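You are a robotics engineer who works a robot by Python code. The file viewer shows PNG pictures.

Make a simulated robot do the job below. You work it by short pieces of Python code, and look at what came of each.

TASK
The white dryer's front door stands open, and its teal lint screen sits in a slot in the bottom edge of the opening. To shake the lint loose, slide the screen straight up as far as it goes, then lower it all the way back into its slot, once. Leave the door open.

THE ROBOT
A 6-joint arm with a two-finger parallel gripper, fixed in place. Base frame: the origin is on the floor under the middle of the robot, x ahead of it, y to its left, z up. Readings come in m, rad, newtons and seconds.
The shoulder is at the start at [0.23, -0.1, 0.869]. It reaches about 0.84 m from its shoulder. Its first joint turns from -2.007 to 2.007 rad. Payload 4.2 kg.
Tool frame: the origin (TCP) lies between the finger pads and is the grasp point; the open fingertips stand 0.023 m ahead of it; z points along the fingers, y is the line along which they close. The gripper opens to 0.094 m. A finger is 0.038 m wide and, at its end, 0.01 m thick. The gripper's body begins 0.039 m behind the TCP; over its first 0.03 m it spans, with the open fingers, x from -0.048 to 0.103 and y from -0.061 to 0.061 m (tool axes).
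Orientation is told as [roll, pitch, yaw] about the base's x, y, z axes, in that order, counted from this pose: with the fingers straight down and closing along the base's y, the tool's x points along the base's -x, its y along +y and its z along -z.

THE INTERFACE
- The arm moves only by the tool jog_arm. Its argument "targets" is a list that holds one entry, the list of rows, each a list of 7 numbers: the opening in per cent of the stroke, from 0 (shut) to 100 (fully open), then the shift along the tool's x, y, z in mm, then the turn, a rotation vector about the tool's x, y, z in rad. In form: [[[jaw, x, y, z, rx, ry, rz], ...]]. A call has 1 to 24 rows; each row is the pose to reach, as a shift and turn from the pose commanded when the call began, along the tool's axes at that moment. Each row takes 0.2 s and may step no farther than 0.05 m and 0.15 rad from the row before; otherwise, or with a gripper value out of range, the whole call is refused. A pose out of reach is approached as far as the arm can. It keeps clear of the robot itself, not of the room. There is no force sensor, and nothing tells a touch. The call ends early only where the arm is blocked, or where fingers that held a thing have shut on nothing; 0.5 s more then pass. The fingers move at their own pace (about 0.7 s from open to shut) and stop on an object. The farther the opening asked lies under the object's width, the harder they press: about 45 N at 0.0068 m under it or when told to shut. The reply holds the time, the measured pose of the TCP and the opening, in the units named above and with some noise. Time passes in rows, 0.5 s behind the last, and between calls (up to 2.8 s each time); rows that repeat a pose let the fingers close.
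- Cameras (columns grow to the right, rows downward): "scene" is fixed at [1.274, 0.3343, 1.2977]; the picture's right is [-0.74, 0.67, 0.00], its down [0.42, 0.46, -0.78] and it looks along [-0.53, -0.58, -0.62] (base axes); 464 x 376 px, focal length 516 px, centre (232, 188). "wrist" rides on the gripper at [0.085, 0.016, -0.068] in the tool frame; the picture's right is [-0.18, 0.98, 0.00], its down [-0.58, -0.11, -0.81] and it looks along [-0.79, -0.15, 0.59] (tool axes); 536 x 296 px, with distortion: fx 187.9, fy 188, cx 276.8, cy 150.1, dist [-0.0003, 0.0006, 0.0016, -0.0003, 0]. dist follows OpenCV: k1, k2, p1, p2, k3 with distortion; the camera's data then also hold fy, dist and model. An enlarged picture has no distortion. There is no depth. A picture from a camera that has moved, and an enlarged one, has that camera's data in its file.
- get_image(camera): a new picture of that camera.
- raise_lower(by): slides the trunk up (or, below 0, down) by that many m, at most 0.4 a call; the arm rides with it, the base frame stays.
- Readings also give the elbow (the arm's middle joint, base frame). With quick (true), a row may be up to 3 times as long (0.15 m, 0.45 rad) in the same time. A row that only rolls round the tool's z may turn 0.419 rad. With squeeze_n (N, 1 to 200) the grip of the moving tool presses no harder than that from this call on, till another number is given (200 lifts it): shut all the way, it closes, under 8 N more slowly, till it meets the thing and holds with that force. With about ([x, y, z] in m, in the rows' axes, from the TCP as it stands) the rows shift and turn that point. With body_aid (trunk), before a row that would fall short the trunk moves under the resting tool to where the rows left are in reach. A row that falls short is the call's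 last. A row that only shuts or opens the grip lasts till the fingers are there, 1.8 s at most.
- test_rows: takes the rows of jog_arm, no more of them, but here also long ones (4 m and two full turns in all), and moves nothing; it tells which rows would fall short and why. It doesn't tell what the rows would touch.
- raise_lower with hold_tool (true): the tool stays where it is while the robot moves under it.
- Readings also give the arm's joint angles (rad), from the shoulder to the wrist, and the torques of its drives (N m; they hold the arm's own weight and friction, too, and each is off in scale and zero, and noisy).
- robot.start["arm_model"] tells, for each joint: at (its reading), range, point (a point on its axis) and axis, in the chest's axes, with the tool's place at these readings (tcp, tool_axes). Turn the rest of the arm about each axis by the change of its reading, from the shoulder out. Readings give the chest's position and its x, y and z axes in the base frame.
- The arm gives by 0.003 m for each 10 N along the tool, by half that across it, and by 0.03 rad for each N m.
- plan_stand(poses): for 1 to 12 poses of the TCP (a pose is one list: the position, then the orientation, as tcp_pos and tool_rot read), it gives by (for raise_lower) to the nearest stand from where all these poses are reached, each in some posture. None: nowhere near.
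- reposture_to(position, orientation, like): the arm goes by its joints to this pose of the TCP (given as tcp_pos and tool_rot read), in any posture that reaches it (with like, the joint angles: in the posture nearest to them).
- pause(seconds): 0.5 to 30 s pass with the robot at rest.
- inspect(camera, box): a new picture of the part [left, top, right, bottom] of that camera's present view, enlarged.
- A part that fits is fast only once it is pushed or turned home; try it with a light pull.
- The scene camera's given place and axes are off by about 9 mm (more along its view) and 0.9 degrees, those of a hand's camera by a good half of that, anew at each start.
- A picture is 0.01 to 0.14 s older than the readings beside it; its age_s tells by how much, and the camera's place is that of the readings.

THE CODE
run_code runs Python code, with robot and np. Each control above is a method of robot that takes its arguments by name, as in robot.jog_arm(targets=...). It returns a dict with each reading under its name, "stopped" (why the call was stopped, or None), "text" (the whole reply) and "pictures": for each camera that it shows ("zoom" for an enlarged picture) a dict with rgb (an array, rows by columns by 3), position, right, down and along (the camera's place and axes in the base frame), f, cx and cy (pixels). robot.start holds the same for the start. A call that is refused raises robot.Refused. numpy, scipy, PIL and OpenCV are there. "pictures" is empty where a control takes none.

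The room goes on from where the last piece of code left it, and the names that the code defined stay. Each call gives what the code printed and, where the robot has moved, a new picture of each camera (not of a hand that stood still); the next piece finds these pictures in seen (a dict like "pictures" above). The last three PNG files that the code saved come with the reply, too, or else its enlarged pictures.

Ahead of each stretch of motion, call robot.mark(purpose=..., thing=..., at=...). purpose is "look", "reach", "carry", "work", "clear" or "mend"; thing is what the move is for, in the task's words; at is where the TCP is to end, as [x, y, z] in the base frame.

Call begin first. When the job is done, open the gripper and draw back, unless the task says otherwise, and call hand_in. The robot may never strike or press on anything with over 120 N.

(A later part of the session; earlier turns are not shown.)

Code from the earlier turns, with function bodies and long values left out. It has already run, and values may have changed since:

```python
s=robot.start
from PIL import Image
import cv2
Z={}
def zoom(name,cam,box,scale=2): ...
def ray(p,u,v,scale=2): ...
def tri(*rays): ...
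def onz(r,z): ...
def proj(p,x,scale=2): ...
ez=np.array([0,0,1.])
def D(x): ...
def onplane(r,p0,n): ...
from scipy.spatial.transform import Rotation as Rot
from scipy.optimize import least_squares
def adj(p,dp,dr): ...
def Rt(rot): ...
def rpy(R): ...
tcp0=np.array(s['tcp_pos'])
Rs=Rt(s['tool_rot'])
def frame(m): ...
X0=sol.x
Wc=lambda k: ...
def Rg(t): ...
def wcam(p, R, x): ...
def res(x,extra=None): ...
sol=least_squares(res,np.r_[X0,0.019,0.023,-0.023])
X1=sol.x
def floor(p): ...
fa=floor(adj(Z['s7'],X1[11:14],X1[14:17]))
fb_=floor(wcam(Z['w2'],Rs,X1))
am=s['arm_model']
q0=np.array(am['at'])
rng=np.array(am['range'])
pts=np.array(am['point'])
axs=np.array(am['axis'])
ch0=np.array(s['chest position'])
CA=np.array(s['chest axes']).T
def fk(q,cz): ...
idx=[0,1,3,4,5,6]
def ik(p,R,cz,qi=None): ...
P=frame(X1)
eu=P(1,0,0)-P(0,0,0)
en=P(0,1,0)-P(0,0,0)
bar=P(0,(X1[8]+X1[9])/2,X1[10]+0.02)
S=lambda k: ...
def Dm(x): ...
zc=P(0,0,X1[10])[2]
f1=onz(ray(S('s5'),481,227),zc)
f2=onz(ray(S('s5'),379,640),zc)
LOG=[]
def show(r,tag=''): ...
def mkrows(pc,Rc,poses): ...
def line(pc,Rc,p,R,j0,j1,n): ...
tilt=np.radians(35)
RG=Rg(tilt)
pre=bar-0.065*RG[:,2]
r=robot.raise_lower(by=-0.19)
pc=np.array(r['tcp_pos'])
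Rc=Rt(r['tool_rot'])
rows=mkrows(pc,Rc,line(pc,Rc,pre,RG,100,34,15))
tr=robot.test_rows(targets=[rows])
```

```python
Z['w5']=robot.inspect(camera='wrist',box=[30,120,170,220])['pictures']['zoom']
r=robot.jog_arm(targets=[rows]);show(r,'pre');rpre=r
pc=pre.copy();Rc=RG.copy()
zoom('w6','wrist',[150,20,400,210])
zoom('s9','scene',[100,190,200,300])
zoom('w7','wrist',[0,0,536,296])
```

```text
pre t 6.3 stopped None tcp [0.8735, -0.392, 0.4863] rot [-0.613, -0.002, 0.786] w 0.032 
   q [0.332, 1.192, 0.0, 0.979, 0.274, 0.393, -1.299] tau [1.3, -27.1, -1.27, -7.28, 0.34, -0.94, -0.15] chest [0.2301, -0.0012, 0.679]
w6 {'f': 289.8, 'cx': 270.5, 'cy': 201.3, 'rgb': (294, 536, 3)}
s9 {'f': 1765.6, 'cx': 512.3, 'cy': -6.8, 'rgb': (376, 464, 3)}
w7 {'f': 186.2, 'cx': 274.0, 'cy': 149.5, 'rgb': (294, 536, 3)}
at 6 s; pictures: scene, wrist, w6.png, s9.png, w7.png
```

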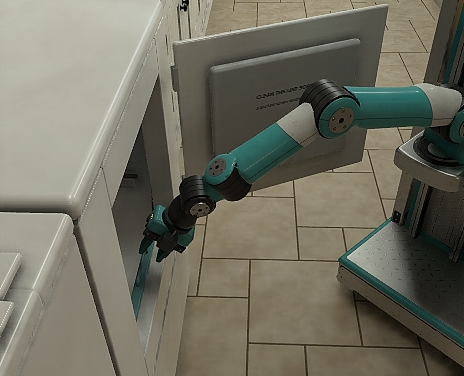

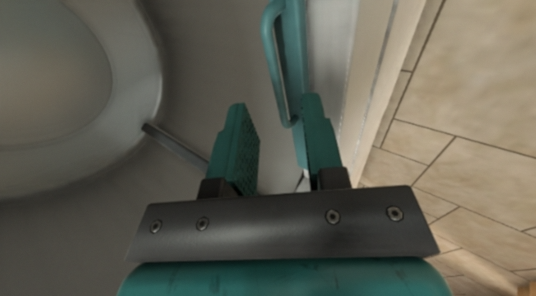

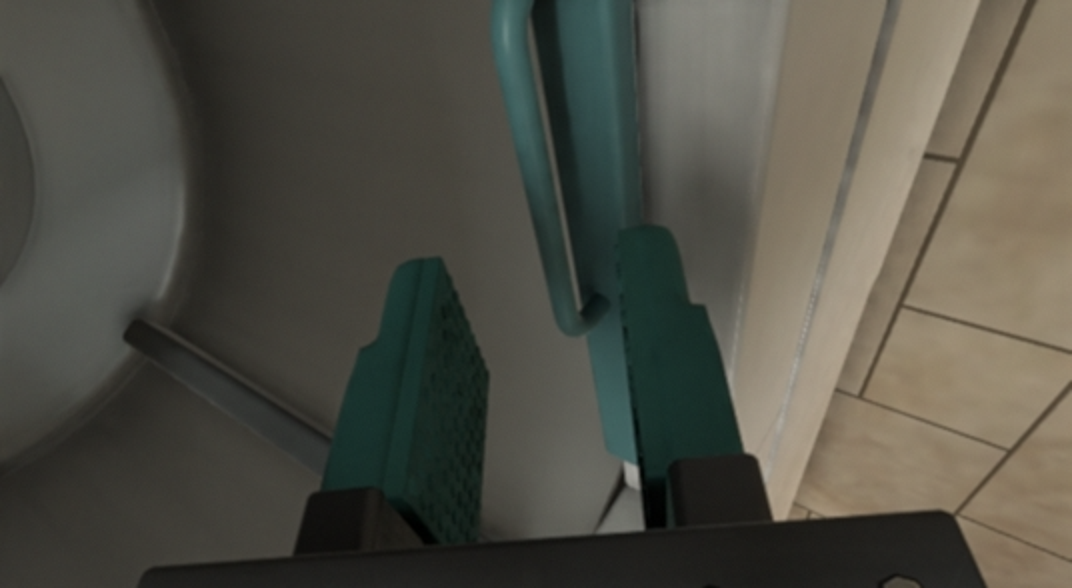

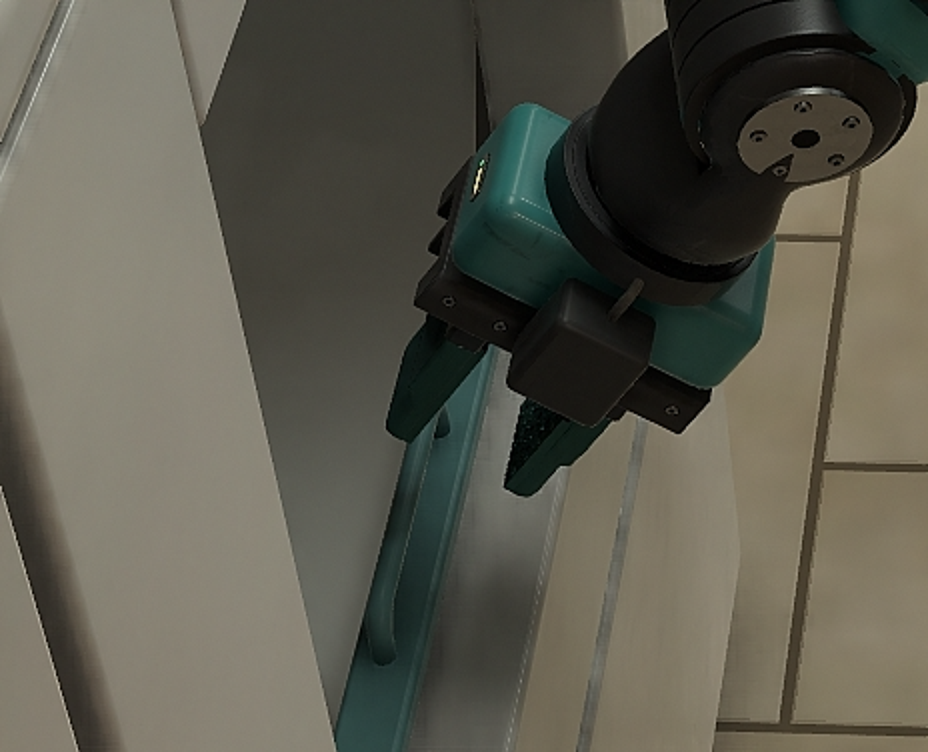

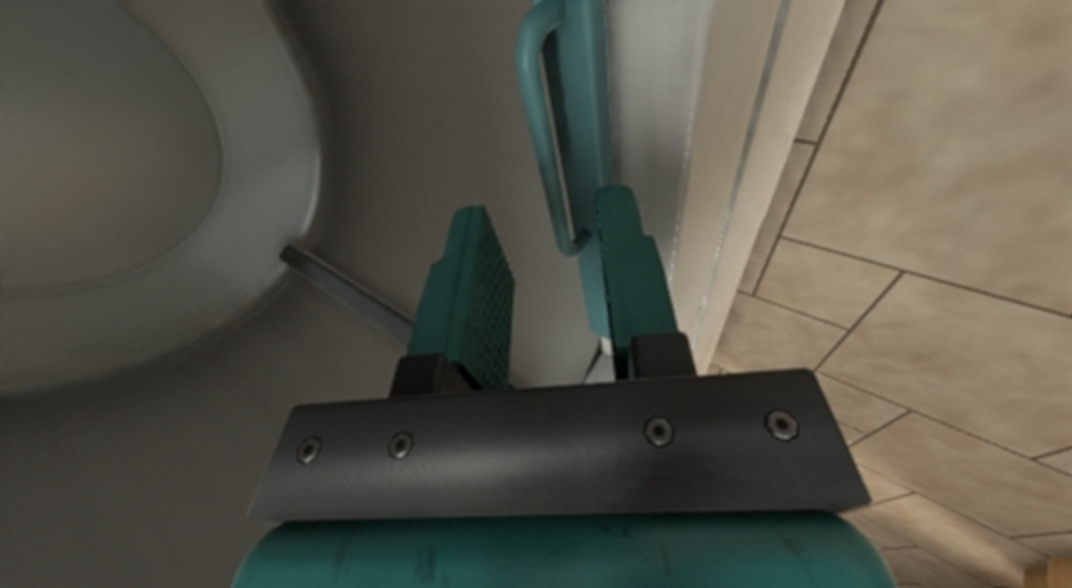

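```python
R1=Rt(rpre['tool_rot']);tcp1=np.array(rpre['tcp_pos'])
# camera mount (given) from start
def mount(p,t,R): return R.T@(p['position']-t),R.T@np.c_[p['right'],p['down'],p['along']]
print(mount(s['pictures']['wrist'],tcp0,Rs));print(mount(Z['w6'],tcp1,R1));print(mount(Z['w7'],tcp1,R1));print(mount(seen['wrist'],tcp1,R1))
print(fk(np.array(rpre['joint angles']),0.679)[0])
def overlay(name,cam,x,hb=0.017,lift=0,out=None,fing=None):
    P=frame(x);W,H,T,L,n0,n1,ch=x[4:11];nm=(n0+n1)/2;ch=ch+lift
    im=cv2.resize(Z[name]['rgb'].astype(np.uint8),None,fx=2,fy=2,interpolation=cv2.INTER_CUBIC)
    im=(255*(im/255.)**0.7).astype(np.uint8)
    def ln(a,b,c):
        ps=[a+(b-a)*k for k in np.linspace(0,1,40)]
        ps=[proj(cam,p) for p in ps if (p-cam['position'])@cam['along']>0.02]
        for p in ps: cv2.circle(im,tuple(int(round(v)) for v in p),1,c,-1)
    ln(P(-W/2,0,0),P(W/2,0,0),(255,0,0));ln(P(-L/2,n0,ch),P(L/2,n0,ch),(255,255,0));ln(P(-L/2,n1,ch),P(L/2,n1,ch),(255,255,0));ln(P(L/2,n0,ch),P(L/2,n1,ch),(255,255,0))
    ln(P(-.05,nm,ch+hb),P(.05,nm,ch+hb),(255,0,255));ln(P(-.05,nm,ch),P(-.05,nm,ch+hb),(255,0,255));ln(P(.05,nm,ch),P(.05,nm,ch+hb),(255,0,255))
    if fing:
        t,R,w=fing
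        for sy in(-1,1): ln(t+R@[x[23],sy*w/2,x[24]],t+R@[-x[23],sy*w/2,x[24]],(0,128,255))
    Image.fromarray(im).save((out or name)+'_o.png')
zoom('w8','wrist',[220,0,360,175])
overlay('w8',wcam(Z['w8'],R1,X1),X1,fing=(tcp1,R1,0.032));overlay('s9',S('s9'),X1,fing=(tcp1,R1,0.032))
```

```text
(array([ 0.0843,  0.0168, -0.0695]), array([[-0.1854, -0.5813, -0.7923],
       [ 0.9827, -0.1082, -0.1505],
       [ 0.0018, -0.8065,  0.5913]]))
(array([ 0.0823,  0.0155, -0.0666]), array([[-0.1832, -0.5823, -0.7922],
       [ 0.9831, -0.1084, -0.1477],
       [ 0.0001, -0.8058,  0.5922]]))
(array([ 0.0823,  0.0155, -0.0666]), array([[-0.1832, -0.5823, -0.7922],
       [ 0.9831, -0.1084, -0.1477],
       [ 0.0001, -0.8058,  0.5922]]))
(array([ 0.0823,  0.0155, -0.0666]), array([[-0.1832, -0.5823, -0.7922],
       [ 0.9831, -0.1084, -0.1477],
       [ 0.0001, -0.8058,  0.5922]]))
[ 0.875  -0.3906  0.486 ]
w8 {'f': 314.2, 'cx': 245.6, 'cy': 251.9, 'rgb': (294, 536, 3)}
at 6 s; pictures: w8.png, w8_o.png, s9_o.png
```

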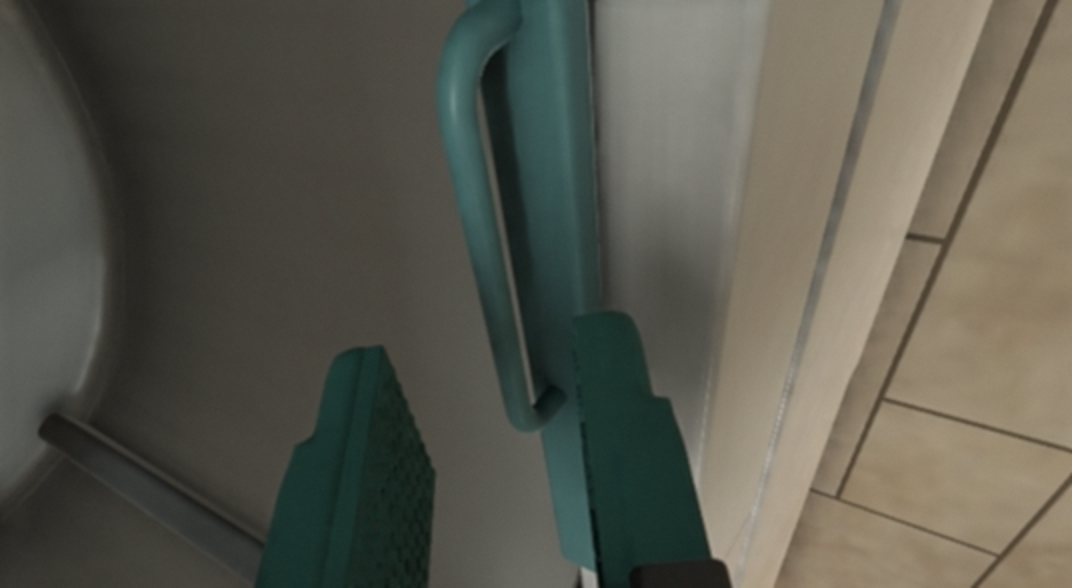

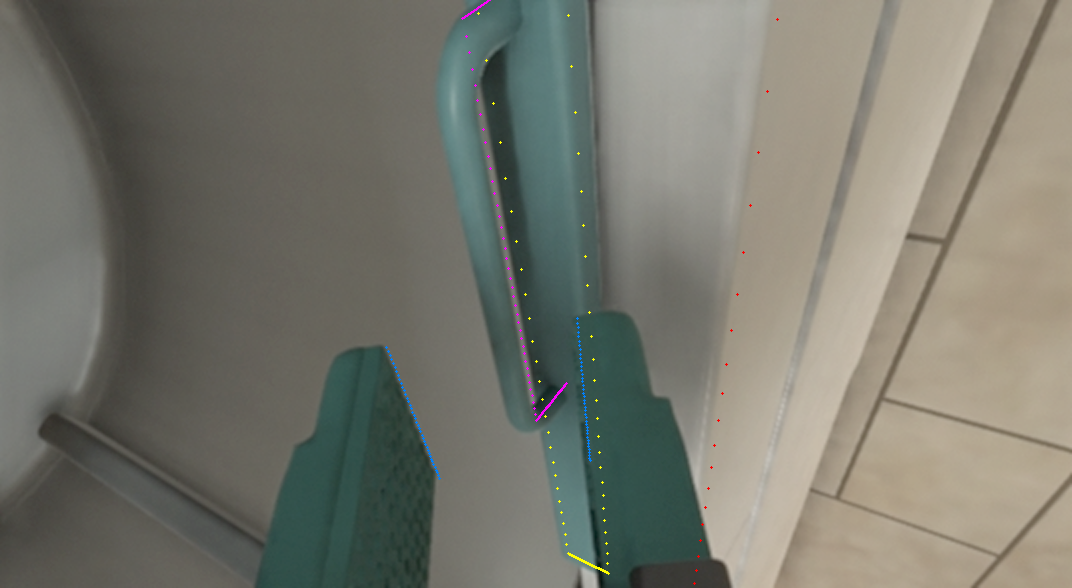

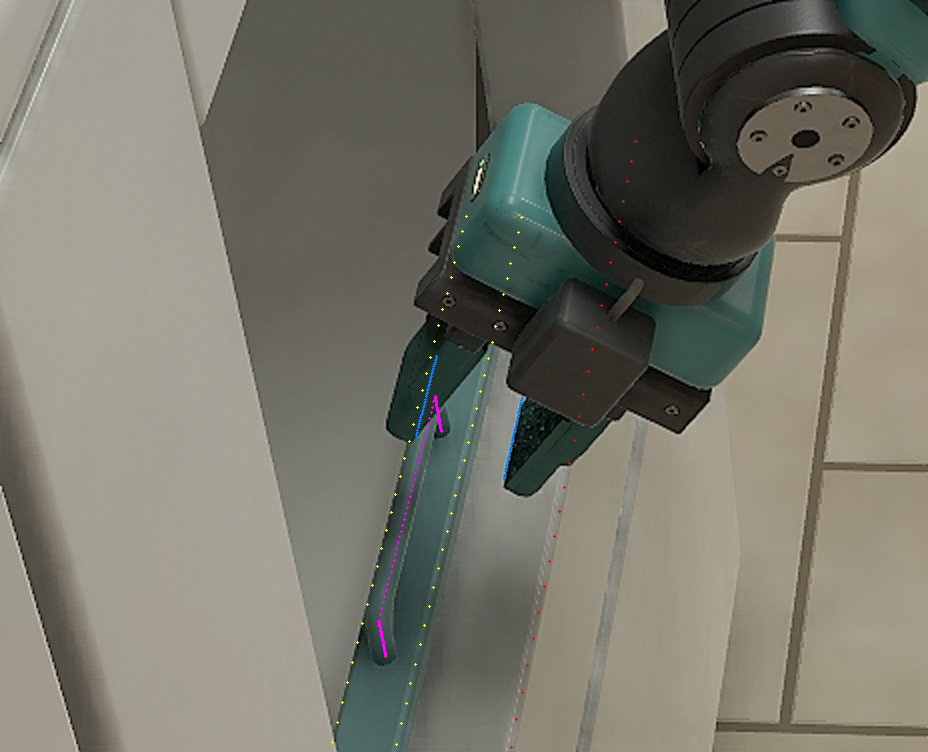

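```python
im=cv2.resize(Z['w8']['rgb'].astype(np.float32),None,fx=2,fy=2,interpolation=cv2.INTER_CUBIC)
teal=(im[...,1]-im[...,0])/(im[...,1]+im[...,0]+1)
E=[]
for v in range(120,400,30):
    row=teal[v-1:v+2,420:575].mean(0)>0.11
    e=np.nonzero(np.diff(row.astype(int)))[0]+420.5
    print(v,e);
    e=[k for k in e if k>430]
    if len(e)>=3:E.append((v,*e[:3]))
MP=np.array([0.085,0.016,-0.068]);MR=Rot.from_matrix([mount(s['pictures']['wrist'],tcp0,Rs)[1],mount(Z['w6'],tcp1,R1)[1]]).mean().as_matrix()
def toolpose(p):
    R=Rot.from_matrix(np.c_[p['right'],p['down'],p['along']]@MR.T).as_matrix();return p['position']-R@MP,R
tcp0,Rs=toolpose(Z['w1']);tcp1,R1=toolpose(Z['w8']);print(tcp0,rpy(Rs),tcp1,rpy(R1),toolpose(Z['w5'])[0])
def dline(r,p,d):
    o,dr=r;n=np.cross(dr,d);n/=np.linalg.norm(n);return (p-o)@n
def extra(x):
    P=frame(x);W,H,T,L,n0,n1,ch=x[4:11];nm=(n0+n1)/2;hb,rb=x[26:28];u=P(1,0,0)-P(0,0,0)
    w=wcam(Z['w8'],R1,x);S=lambda k:adj(Z[k],x[11:14],x[14:17]);r=[]
    def o(c,X,uv,sg): r.extend((proj(c,X)-np.array(uv))/sg)
    for v,a,b,c in E[::2]:
        da=dline(ray(w,a,v),P(0,nm,ch+hb),u);db=dline(ray(w,b,v),P(0,nm,ch+hb),u)
        r+= [(da+db)/2/0.0005,(abs(da-db)/2-rb)/0.0005, dline(ray(w,c,v),P(0,n1,ch-0.0005),u)/0.001]
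    for uv in[(541,432),(562,550)]: r.append(dline(ray(w,*uv),P(0,n1,ch-0.0005),u)/0.001)
    for uv in[(760,30),(713,380)]: r.append(dline(ray(w,*uv),P(0,0.0005,-0.0005),u)/0.0015)
    o(w,P(0.05,nm,ch),(553,395),4);o(w,P(-0.05,nm,ch),(502,12),10)
    o(S('s5'),P(-0.05,nm,ch),(481,227),4);o(S('s5'),P(0.05,nm,ch),(379,640),4)
    for uv in [(448,250),(392,470)]: r.append(dline(ray(S('s5'),*uv),P(0,nm,ch+hb),u)/0.0004)
    fw,ft=x[23:25];g=0.016;Tp=lambda *a:tcp1+R1@np.array(a)
    o(w,Tp(fw,-g,ft),(383,346),3);o(w,Tp(-fw,-g,ft),(436,472),3);o(w,Tp(fw,g,ft),(574,316),3)
    o(S('s9'),Tp(-fw,g,ft),(503,487),3);o(S('s9'),Tp(-fw,-g,ft),(410,443),3)
    return r
sol=least_squares(lambda x:res(x,extra),np.r_[X1,0.017,0.004]);X2=sol.x;print(X2,np.sqrt(np.diag(np.linalg.inv(sol.jac.T@sol.jac))),sol.cost);print(np.round(sol.fun,1))
P=frame(X2);eu=P(1,0,0)-P(0,0,0);en=P(0,1,0)-P(0,0,0)
bar2=P(0,(X2[8]+X2[9])/2,X2[10]+X2[26]);print(bar2,'in tool',R1.T@(bar2-tcp1),'axis',R1.T@eu)
overlay('w8',wcam(Z['w8'],R1,X2),X2,hb=X2[26],fing=(tcp1,R1,0.032));overlay('s9',adj(Z['s9'],X2[11:14],X2[14:17]),X2,hb=X2[26],fing=(tcp1,R1,0.032))
```

```text
120 [438.5 477.5 488.5]
150 [444.5 482.5 493.5]
180 [452.5 487.5 499.5]
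210 [458.5 493.5 504.5]
240 [466.5 498.5 508.5]
270 [474.5 503.5 514.5]
300 [482.5 508.5 520.5]
330 [488.5 514.5 524.5]
360 [496.5 519.5 530.5]
390 [502.5 524.5 534.5]
[ 0.593  -0.1134  0.6958] [ 0.0001 -0.0004 -0.0001] [ 0.8762 -0.3909  0.4853] [-0.6121 -0.001   0.7867] [ 0.593  -0.114   0.5045]
[ 0.8746 -0.3837  0.4     0.7858  0.4372  0.3898  0.0551  0.3171  0.0331
  0.0524  0.0151  0.0025 -0.0082 -0.0047 -0.0049 -0.0207 -0.0004  0.0004
 -0.001   0.0042  0.0011 -0.0035 -0.0058  0.0179  0.0228 -0.0272  0.0194
  0.0032] [0.0007 0.0008 0.0013 0.0039 0.0014 0.0019 0.0011 0.0017 0.0009 0.0008
 0.0009 0.0036 0.003  0.0027 0.0025 0.0025 0.0035 0.0004 0.0003 0.0009
 0.002  0.0026 0.0021 0.0003 0.0007 0.0008 0.0007 0.0002] 15.596671278353021
[-0.   0.7  0.3  0.3 -0.5 -0.2  0.4 -1.1  0.2  0.8 -0.9  0.3  0.7  0.2
 -0.8  0.6  0.7  0.6  0.7  0.2 -0.3 -0.3 -0.1 -0.6 -0.2 -0.2  0.4 -0.3
 -0.2 -0.1  0.1  0.1 -0.  -0.2 -0.1 -0.9 -0.2 -0.1  0.2 -0.1 -0.3  1.
 -0.1 -0.  -0.8 -0.9  0.4  0.2  0.3  0.5 -1.1 -0.2 -0.8  0.3 -1.  -0.6
 -0.4 -1.7 -0.   0.1 -0.2  1.   0.2 -0.5 -0.8 -0.1  0.6  0.2 -0.2  0.3
  0.4 -0.2  0.3  0.1 -0.  -0.5  0.6  0.  -0.7  0.5 -0.1  0.2 -0.3 -0.2
  1.3  0.1  0.5 -0.7  0.7 -0.3  0.7 -0.1  0.6  0.4  1.  -0.5  0.4  0.2
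 -1.1  0.5 -0.6 -0.2  1.1  0.5]
[ 0.9048 -0.4139  0.4345] in tool [-0.0039 -0.0006  0.0625] axis [-1.     -0.0001  0.0014]
at 6 s; pictures: w8_o.png, s9_o.png
```

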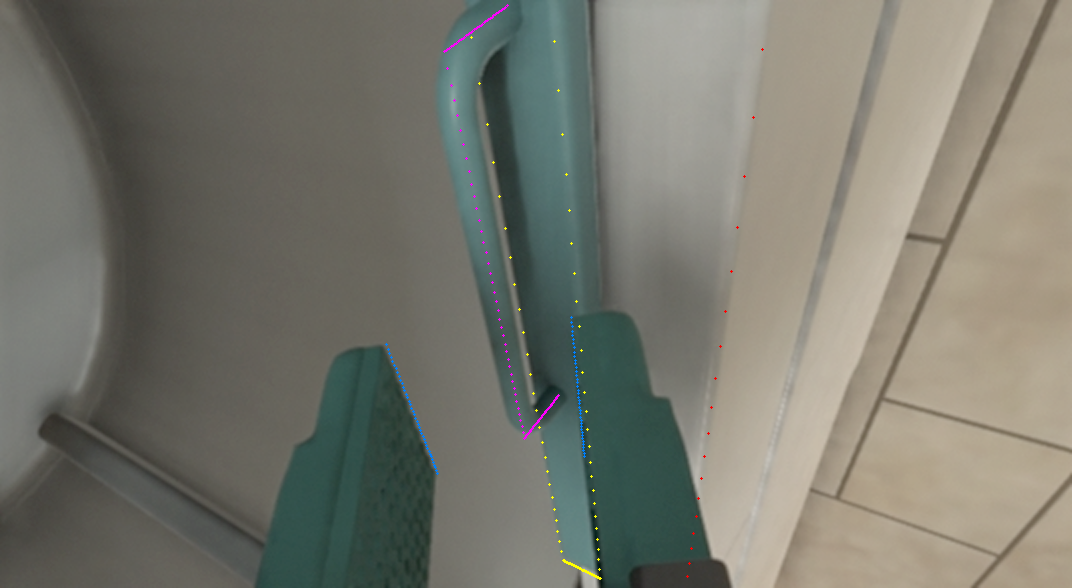

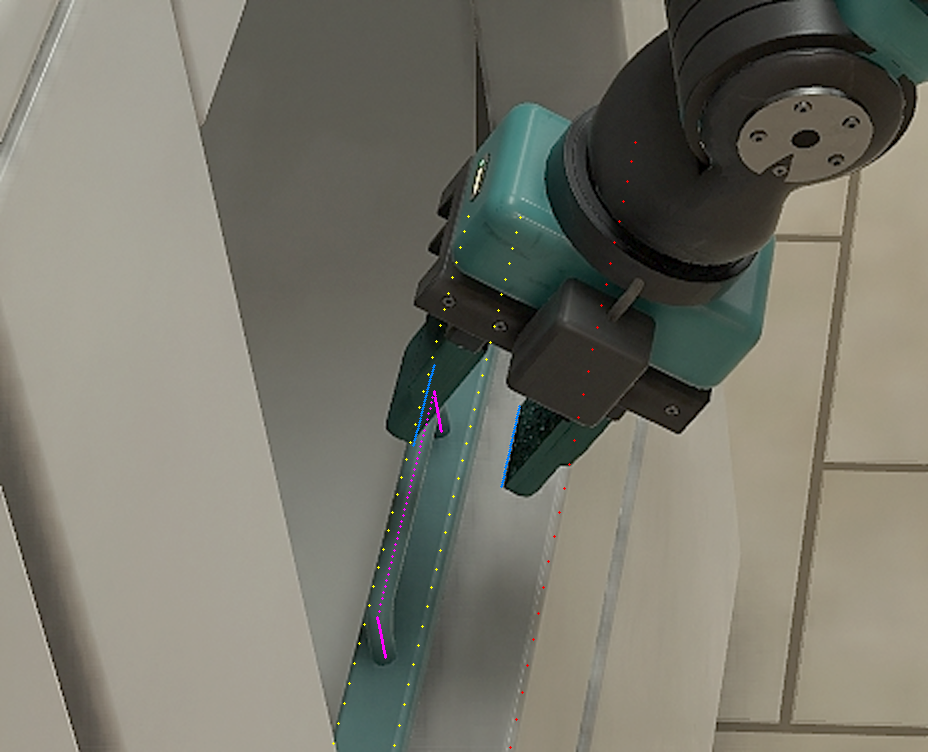

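```python
g=pc+Rc@np.array([-0.003,-0.0006,0.0495])
print(g,ik(g,Rc,0.679),ik(g+0.2*ez,Rc,0.679))
robot.mark(purpose='reach',thing='teal lint screen',at=[float(v) for v in g])
ps=line(pc,Rc,g,Rc,22,19,5)+[(0,g,Rc)]
r=robot.jog_arm(targets=[mkrows(pc,Rc,ps)]);show(r,'grasp');pc=g.copy();rg=r
zoom('w9','wrist',[200,60,360,200]);zoom('s10','scene',[105,205,195,300])
tg,Rgm=toolpose(Z['w9']);print(tg,rpy(Rgm),'bar in tool',Rgm.T@(bar2-tg))
overlay('w9',wcam(Z['w9'],Rgm,X2),X2,hb=X2[26],fing=(tg,Rgm,r['grip_width']))
```

```text
[ 0.8986 -0.409   0.444 ] (array([ 0.3456,  1.4194,  0.    ,  0.6214,  0.2846,  0.5178, -1.3472]), np.float64(9.152717017005709e-11)) (array([ 0.3336,  1.1547,  0.    ,  0.5287,  0.392 ,  0.857 , -1.4958]), np.float64(2.6400869578999076e-10))
grasp t 8.2 stopped None tcp [0.8973, -0.4082, 0.4449] rot [-0.611, -0.004, 0.783] w 0.0073 
   q [0.346, 1.408, 0.0, 0.639, 0.283, 0.511, -1.339] tau [1.11, -26.15, -1.25, -6.88, 0.24, -0.39, -0.34] chest [0.2301, -0.0012, 0.679]
w9 {'f': 393.5, 'cx': 261.1, 'cy': 189.2, 'rgb': (294, 536, 3)}
s10 {'f': 2044.4, 'cx': 556.5, 'cy': -67.3, 'rgb': (376, 464, 3)}
[ 0.8977 -0.4099  0.4463] [-0.6104 -0.0036  0.7819] bar in tool [-0.0021  0.0003  0.0141]
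at 8 s; pictures: scene, wrist, w9.png, s10.png, w9_o.png
```

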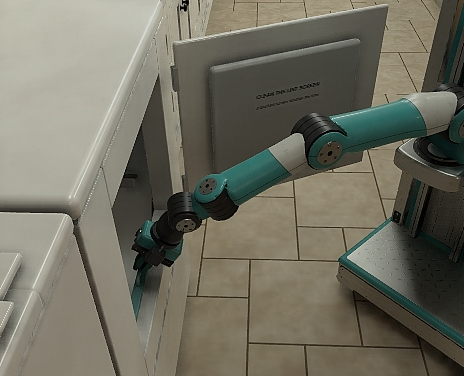

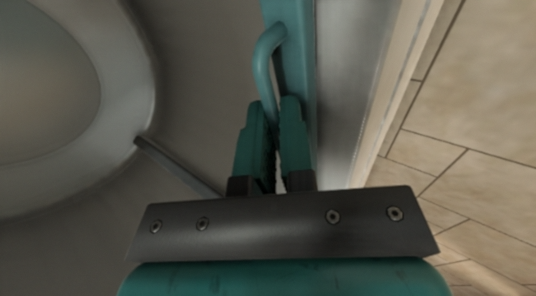

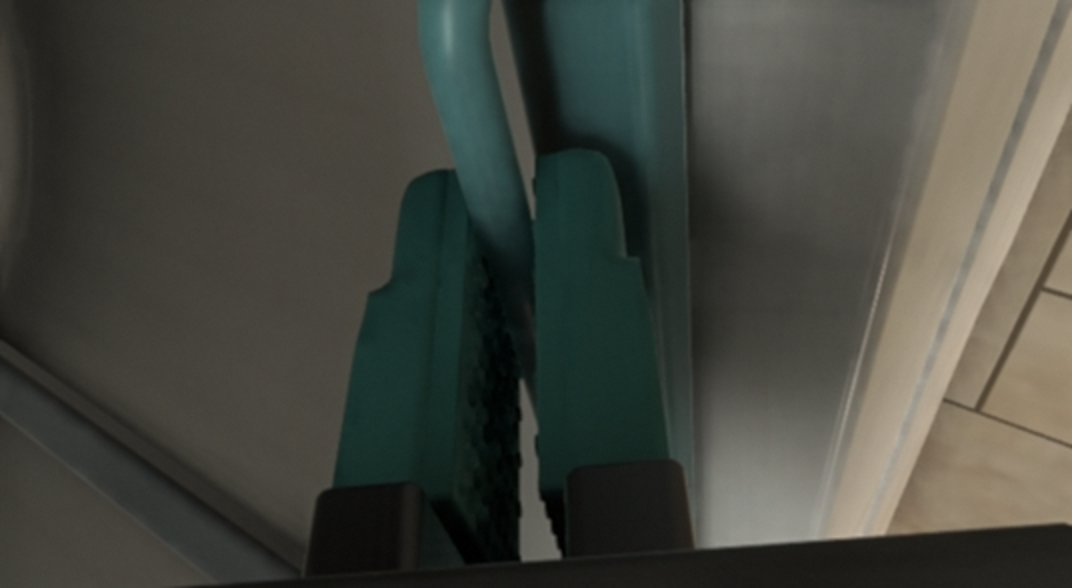

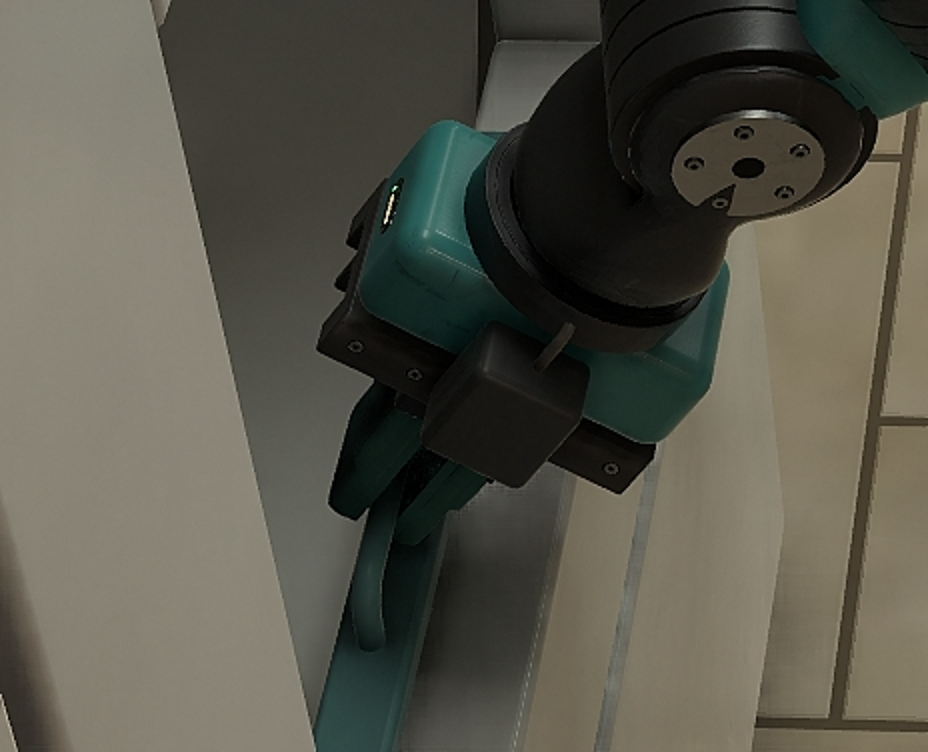

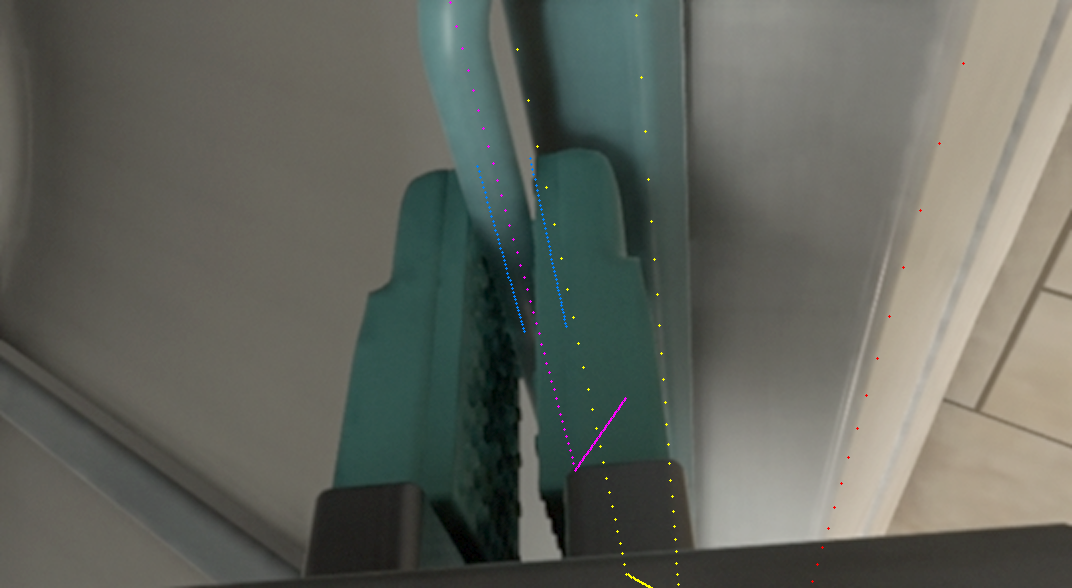

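```python
zoom('wg','wrist',[225,10,335,130]);
def vmove(h,n,tag):
    global pc
    p=g+h*ez
    r=robot.jog_arm(targets=[mkrows(pc,Rc,line(pc,Rc,p,Rc,0,0,n))]);pc=p
    show(r,tag);q=np.array(r['joint angles'])
    print('   cmd h',h,'err mm',np.round(1000*(np.array(r['tcp_pos'])-p),1),'fk err',np.round(1000*(fk(q,r['chest position'][2])[0]-p),1), 'cam err',np.round(1000*(toolpose(r['pictures']['wrist'])[0]-p),1) if 'wrist' in r['pictures'] else None)
    return r
robot.mark(purpose='work',thing='teal lint screen',at=[float(v) for v in g+0.07*ez])
r=vmove(0.07,6,'up70')
zoom('w10','wrist',[225,10,335,130]);zoom('s11','scene',[95,190,205,330])
```

```text
wg {'f': 457.8, 'cx': 260.0, 'cy': 342.3, 'rgb': (294, 536, 3)}
up70 t 9.8 stopped None tcp [0.8983, -0.4083, 0.5127] rot [-0.607, -0.004, 0.781] w 0.0073 
   q [0.344, 1.269, 0.0, 0.709, 0.295, 0.583, -1.36] tau [0.56, -31.73, -1.11, -10.12, -0.12, -1.54, -0.4] chest [0.2302, -0.0013, 0.6789]
   cmd h 0.07 err mm [-0.3  0.7 -1.3] fk err [-0.8  1.   0.4] cam err None
w10 {'f': 457.8, 'cx': 260.0, 'cy': 342.3, 'rgb': (294, 536, 3)}
s11 {'f': 1387.2, 'cx': 452.2, 'cy': -5.4, 'rgb': (376, 464, 3)}
at 10 s; pictures: scene, wrist, wg.png, w10.png, s11.png
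```

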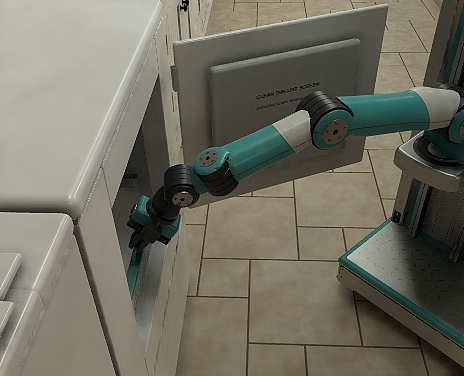

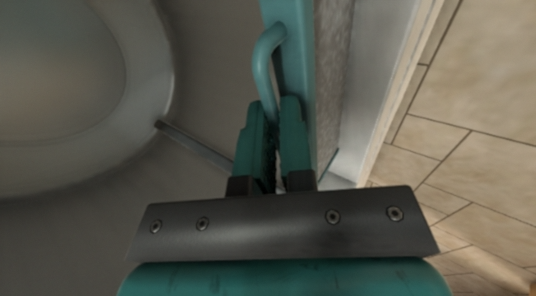

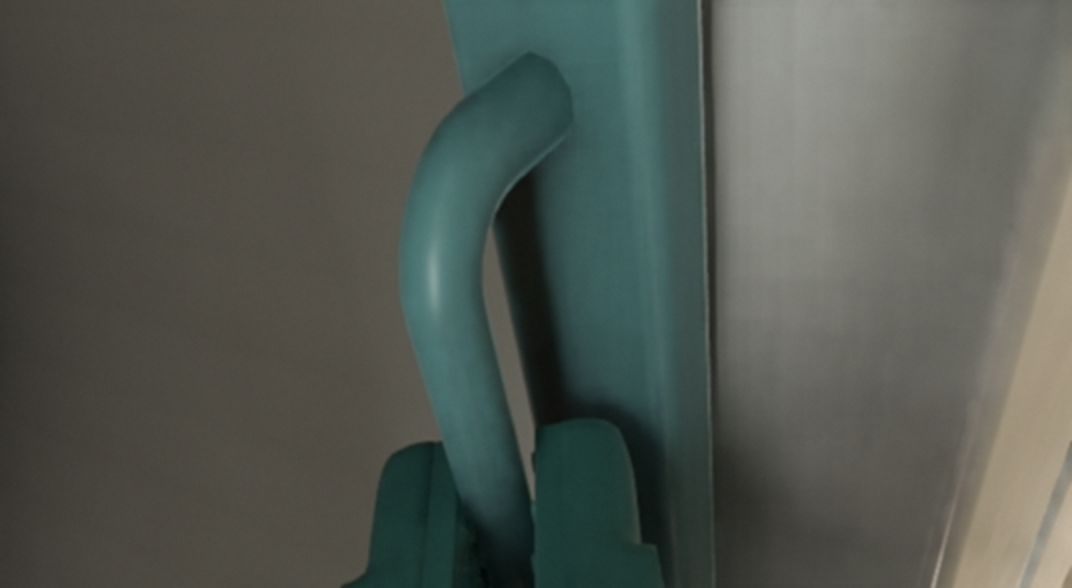

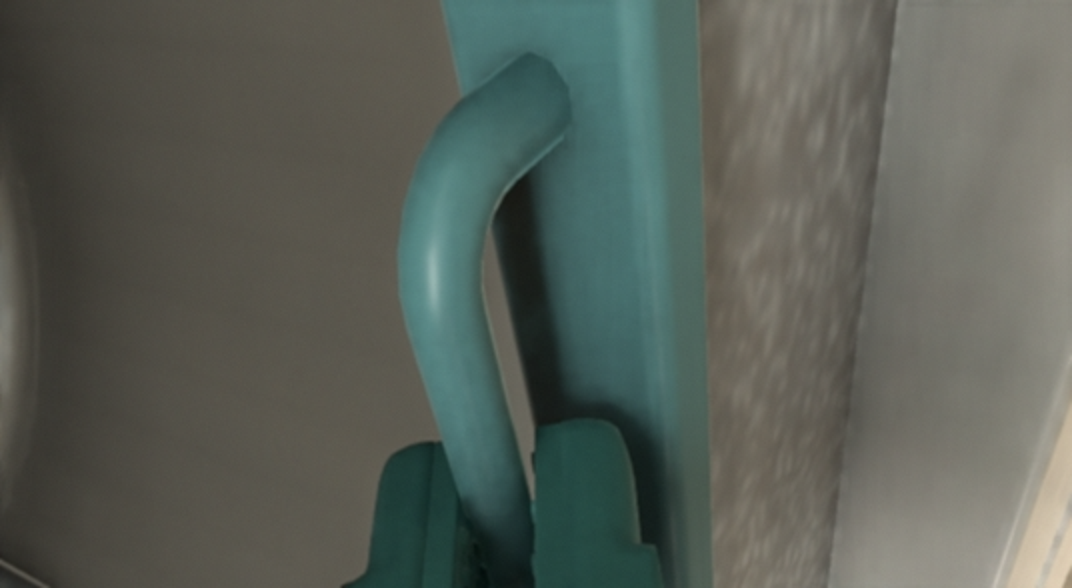

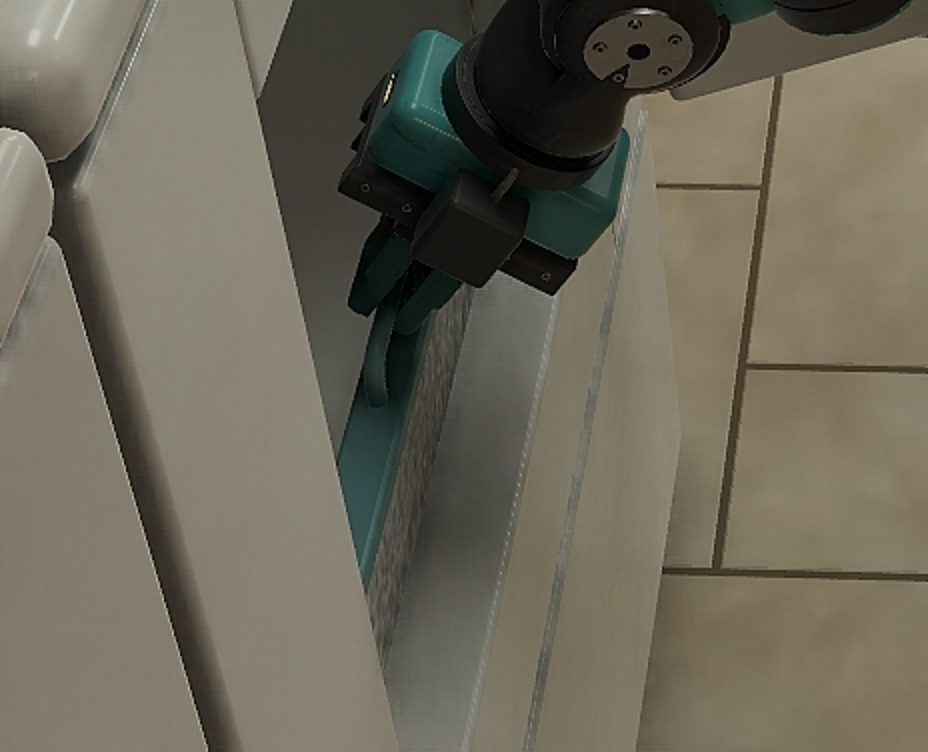

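```python
h=0.07;base=np.array(r['joint torques'])
robot.mark(purpose='work',thing='teal lint screen',at=[float(v) for v in g+0.16*ez])
while h<0.155:
    h=round(h+0.013,4)
    r=vmove(h,1,'up')
    tau=np.array(r['joint torques']);lag=pc[2]-r['tcp_pos'][2]
    if r['stopped'] or r['grip_width']<0.006 or (base[1]-tau[1])>5 or (base[3]-tau[3])>3 or lag>0.005: break
zoom('w11','wrist',[225,10,335,130]);zoom('s12','scene',[80,120,240,330])
print(1000*(toolpose(Z['w11'])[0]-pc))
```

```text
up t 10.4 stopped None tcp [0.8972, -0.4078, 0.5263] rot [-0.607, -0.004, 0.781] w 0.0073 
   q [0.344, 1.251, 0.0, 0.707, 0.298, 0.602, -1.367] tau [1.51, -31.16, -1.38, -10.82, 0.12, -1.9, -0.4] chest [0.2302, -0.0012, 0.6789]
   cmd h 0.083 err mm [-1.4  1.2 -0.7] fk err [-0.5  0.8 -0.4] cam err None
up t 11.0 stopped None tcp [0.898, -0.4089, 0.5379] rot [-0.607, -0.004, 0.781] w 0.0073 
   q [0.344, 1.23, 0.0, 0.709, 0.304, 0.621, -1.372] tau [1.65, -31.2, -1.39, -9.66, 0.23, -1.44, -0.4] chest [0.2303, -0.0012, 0.6789]
   cmd h 0.096 err mm [-0.6  0.1 -2.1] fk err [-1.2  0.3 -0.6] cam err None
up t 11.5 stopped None tcp [0.8976, -0.4086, 0.5514] rot [-0.607, -0.004, 0.781] w 0.0073 
   q [0.342, 1.213, 0.0, 0.703, 0.309, 0.642, -1.381] tau [1.07, -30.89, -1.23, -9.44, 0.31, -1.38, -0.4] chest [0.2303, -0.0012, 0.6789]
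   cmd h 0.109 err mm [-1.   0.4 -1.6] fk err [-0.5  1.2 -0.7] cam err None
up t 12.0 stopped None tcp [0.8973, -0.4091, 0.5653] rot [-0.607, -0.004, 0.781] w 0.0073 
   q [0.342, 1.196, 0.0, 0.696, 0.316, 0.667, -1.391] tau [1.6, -30.78, -1.34, -9.76, 0.2, -1.32, -0.36] chest [0.2302, -0.0012, 0.6789]
   cmd h 0.122 err mm [-1.3 -0.1 -0.7] fk err [-1.1  0.7 -0.9] cam err None
up t 12.5 stopped None tcp [0.8985, -0.4082, 0.5785] rot [-0.607, -0.004, 0.781] w 0.0073 
   q [0.34, 1.18, 0.0, 0.684, 0.323, 0.691, -1.401] tau [1.94, -30.8, -1.02, -9.52, 0.26, -1.52, -0.37] chest [0.2302, -0.0012, 0.6789]
   cmd h 0.135 err mm [-0.1  0.8 -0.5] fk err [-0.4  1.4  0.3] cam err None
up t 13.0 stopped None tcp [0.8984, -0.4084, 0.5839] rot [-0.602, -0.004, 0.78] w 0.0073 
   q [0.34, 1.178, 0.0, 0.663, 0.328, 0.719, -1.41] tau [0.73, -40.43, -1.5, -15.66, -0.08, -3.32, -0.42] chest [0.2304, -0.0013, 0.6785]
   cmd h 0.148 err mm [-0.2  0.6 -8.1] fk err [-0.4  1.4 -6. ] cam err None
w11 {'f': 457.8, 'cx': 260.0, 'cy': 342.3, 'rgb': (294, 536, 3)}
s12 {'f': 924.8, 'cx': 360.9, 'cy': 121.8, 'rgb': (376, 464, 3)}
[-0.0285 -1.3359 -5.5934]
at 13 s; pictures: scene, wrist, w11.png, s12.png
```

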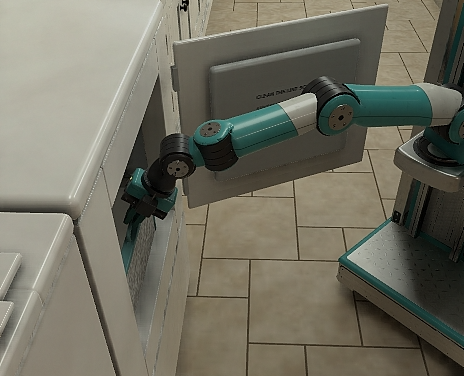

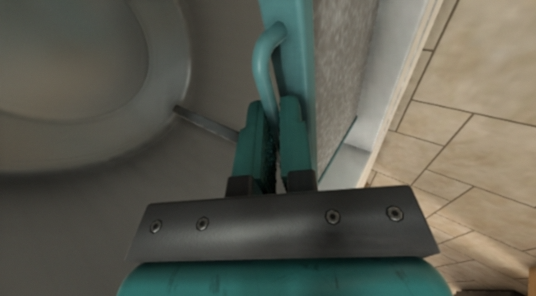

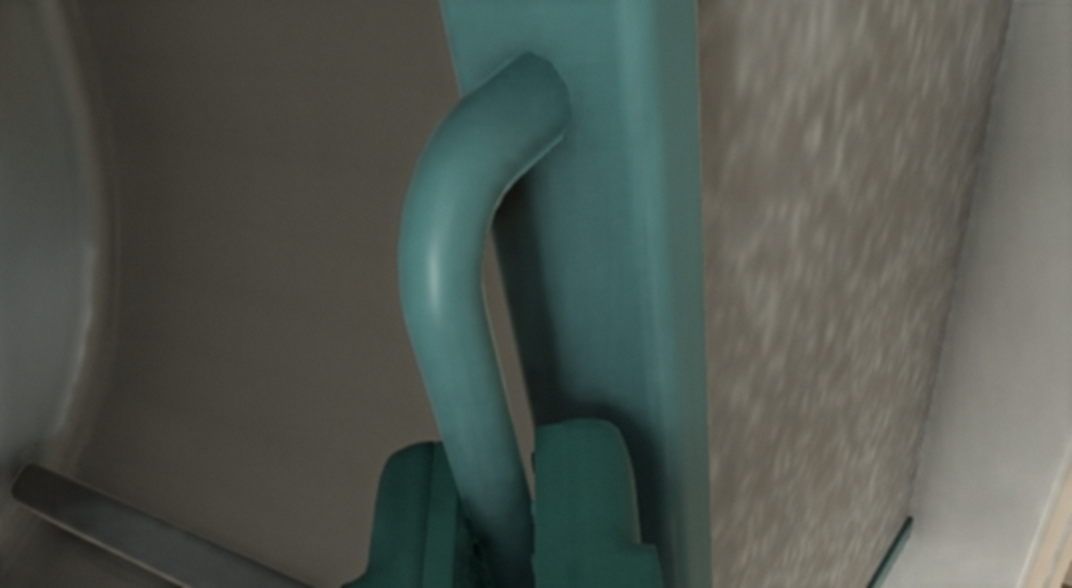

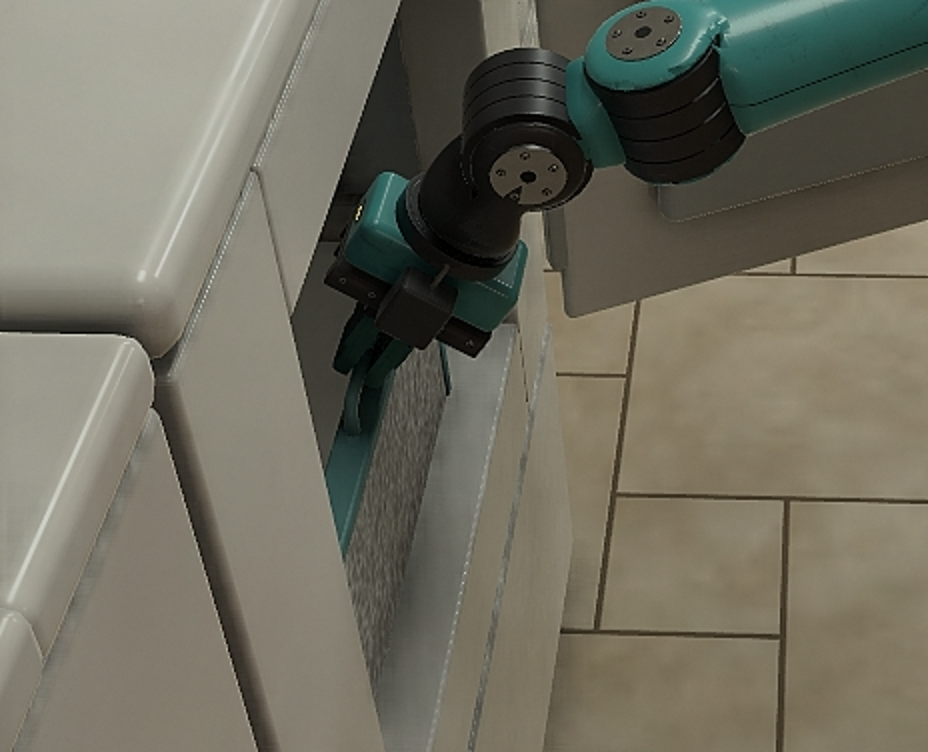

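```python
robot.mark(purpose='work',thing='teal lint screen',at=[float(v) for v in g+0.141*ez])
r=vmove(0.153,1,'confirm')
zoom('w12','wrist',[225,10,335,130]);zoom('s13','scene',[80,120,240,330])
def shift(a,b,box):
    l,t,rr,bb=box
    f=lambda k:cv2.cvtColor(Z[k]['rgb'].astype(np.uint8),cv2.COLOR_RGB2GRAY)[t:bb,l:rr].astype(np.float32)
    w=np.eye(2,3,dtype=np.float32)
    cc,w=cv2.findTransformECC(f(a),f(b),w,cv2.MOTION_TRANSLATION);return cc,w[:,2]
print('handle in scene px',shift('s12','s13',(168,190,192,228)),'in wrist',shift('w11','w12',(190,15,300,180)))
print('px per 5 mm',(proj(Z['s12'],bar2+0.145*ez)-proj(Z['s12'],bar2+0.14*ez))/2)
```

```text
confirm t 13.4 stopped None tcp [0.8985, -0.4085, 0.584] rot [-0.591, -0.004, 0.78] w 0.0073 
   q [0.342, 1.183, 0.0, 0.649, 0.328, 0.735, -1.414] tau [2.89, -46.11, -1.33, -19.12, 0.52, -4.24, -0.54] chest [0.2306, -0.0014, 0.6785]
   cmd h 0.153 err mm [ -0.1   0.5 -13. ] fk err [ -0.9   0.7 -10.7] cam err None
w12 {'f': 457.8, 'cx': 260.0, 'cy': 342.3, 'rgb': (294, 536, 3)}
s13 {'f': 924.8, 'cx': 360.9, 'cy': 121.8, 'rgb': (376, 464, 3)}
handle in scene px (0.9994991009538481, array([-0.001 ,  0.0244], dtype=float32)) in wrist (0.9967664348256658, array([-0.145 ,  0.1803], dtype=float32))
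px per 5 mm [-0.5609 -3.2016]
at 13 s; pictures: scene, wrist, w12.png, s13.png
```

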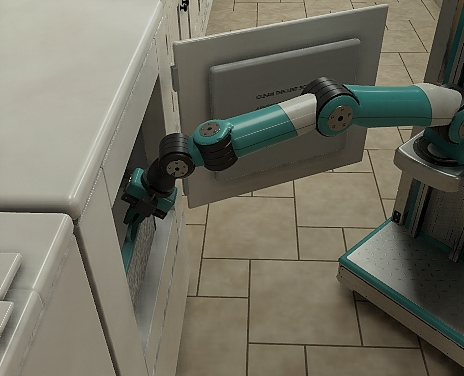

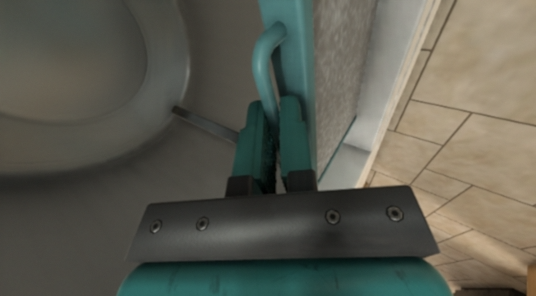

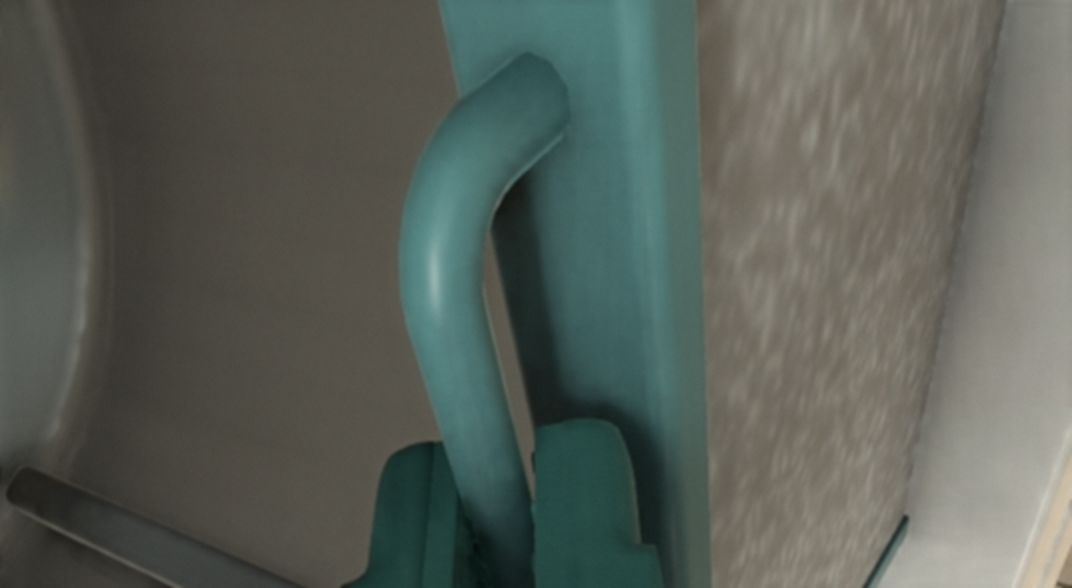

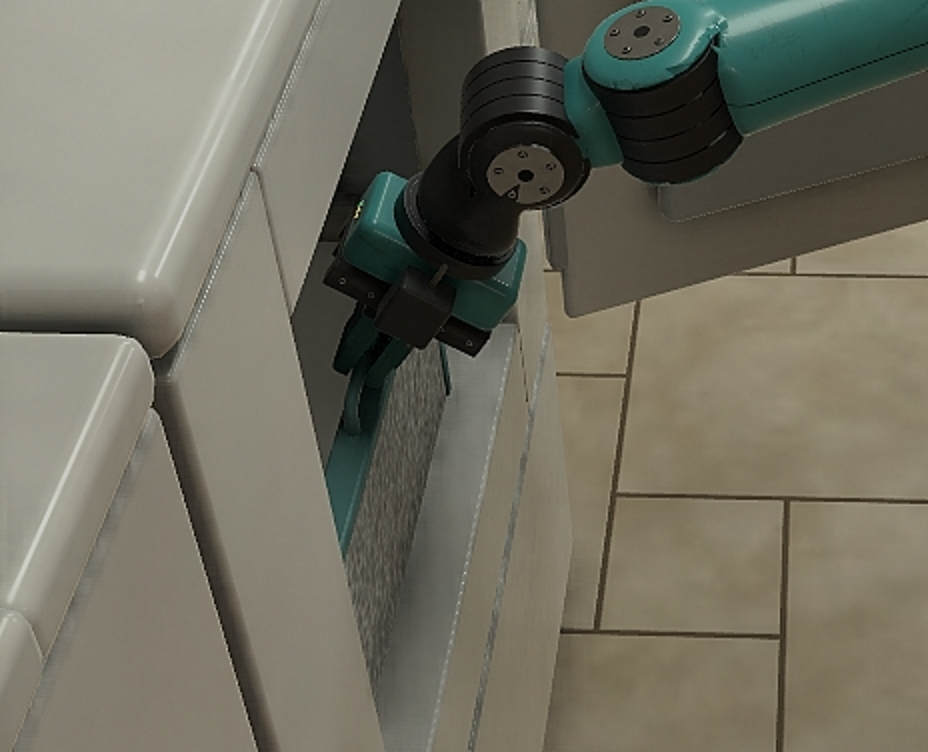

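```python
robot.mark(purpose='work',thing='teal lint screen',at=[float(v) for v in g])
r=vmove(-0.003,11,'down')
zoom('w13','wrist',[225,10,335,130]);zoom('s14','scene',[105,205,195,300])
print('handle vs start px',shift('s1','s14',(165,295,215,370)),'in wrist',shift('wg','w13',(190,15,300,180)))
print('px per 1 mm',(proj(Z['s1'],bar2+0.001*ez)-proj(Z['s1'],bar2))/2)
```

```text
down t 15.9 stopped None tcp [0.8969, -0.4079, 0.4458] rot [-0.608, -0.004, 0.78] w 0.0073 
   q [0.346, 1.412, 0.0, 0.634, 0.283, 0.517, -1.337] tau [1.49, -25.08, -1.18, -7.0, -0.17, -1.12, -0.37] chest [0.23, -0.0011, 0.6791]
   cmd h -0.003 err mm [-1.7  1.1  4.8] fk err [-1.2  0.5  3.8] cam err None
w13 {'f': 457.8, 'cx': 260.0, 'cy': 342.3, 'rgb': (294, 536, 3)}
s14 {'f': 2044.4, 'cx': 556.5, 'cy': -67.3, 'rgb': (376, 464, 3)}
handle vs start px (0.5609397192008746, array([0.1104, 4.4598], dtype=float32)) in wrist (0.9978766130467557, array([-0.4899, -0.1496], dtype=float32))
px per 1 mm [-0.2119 -1.2095]
at 16 s; pictures: scene, wrist, w13.png, s14.png
```

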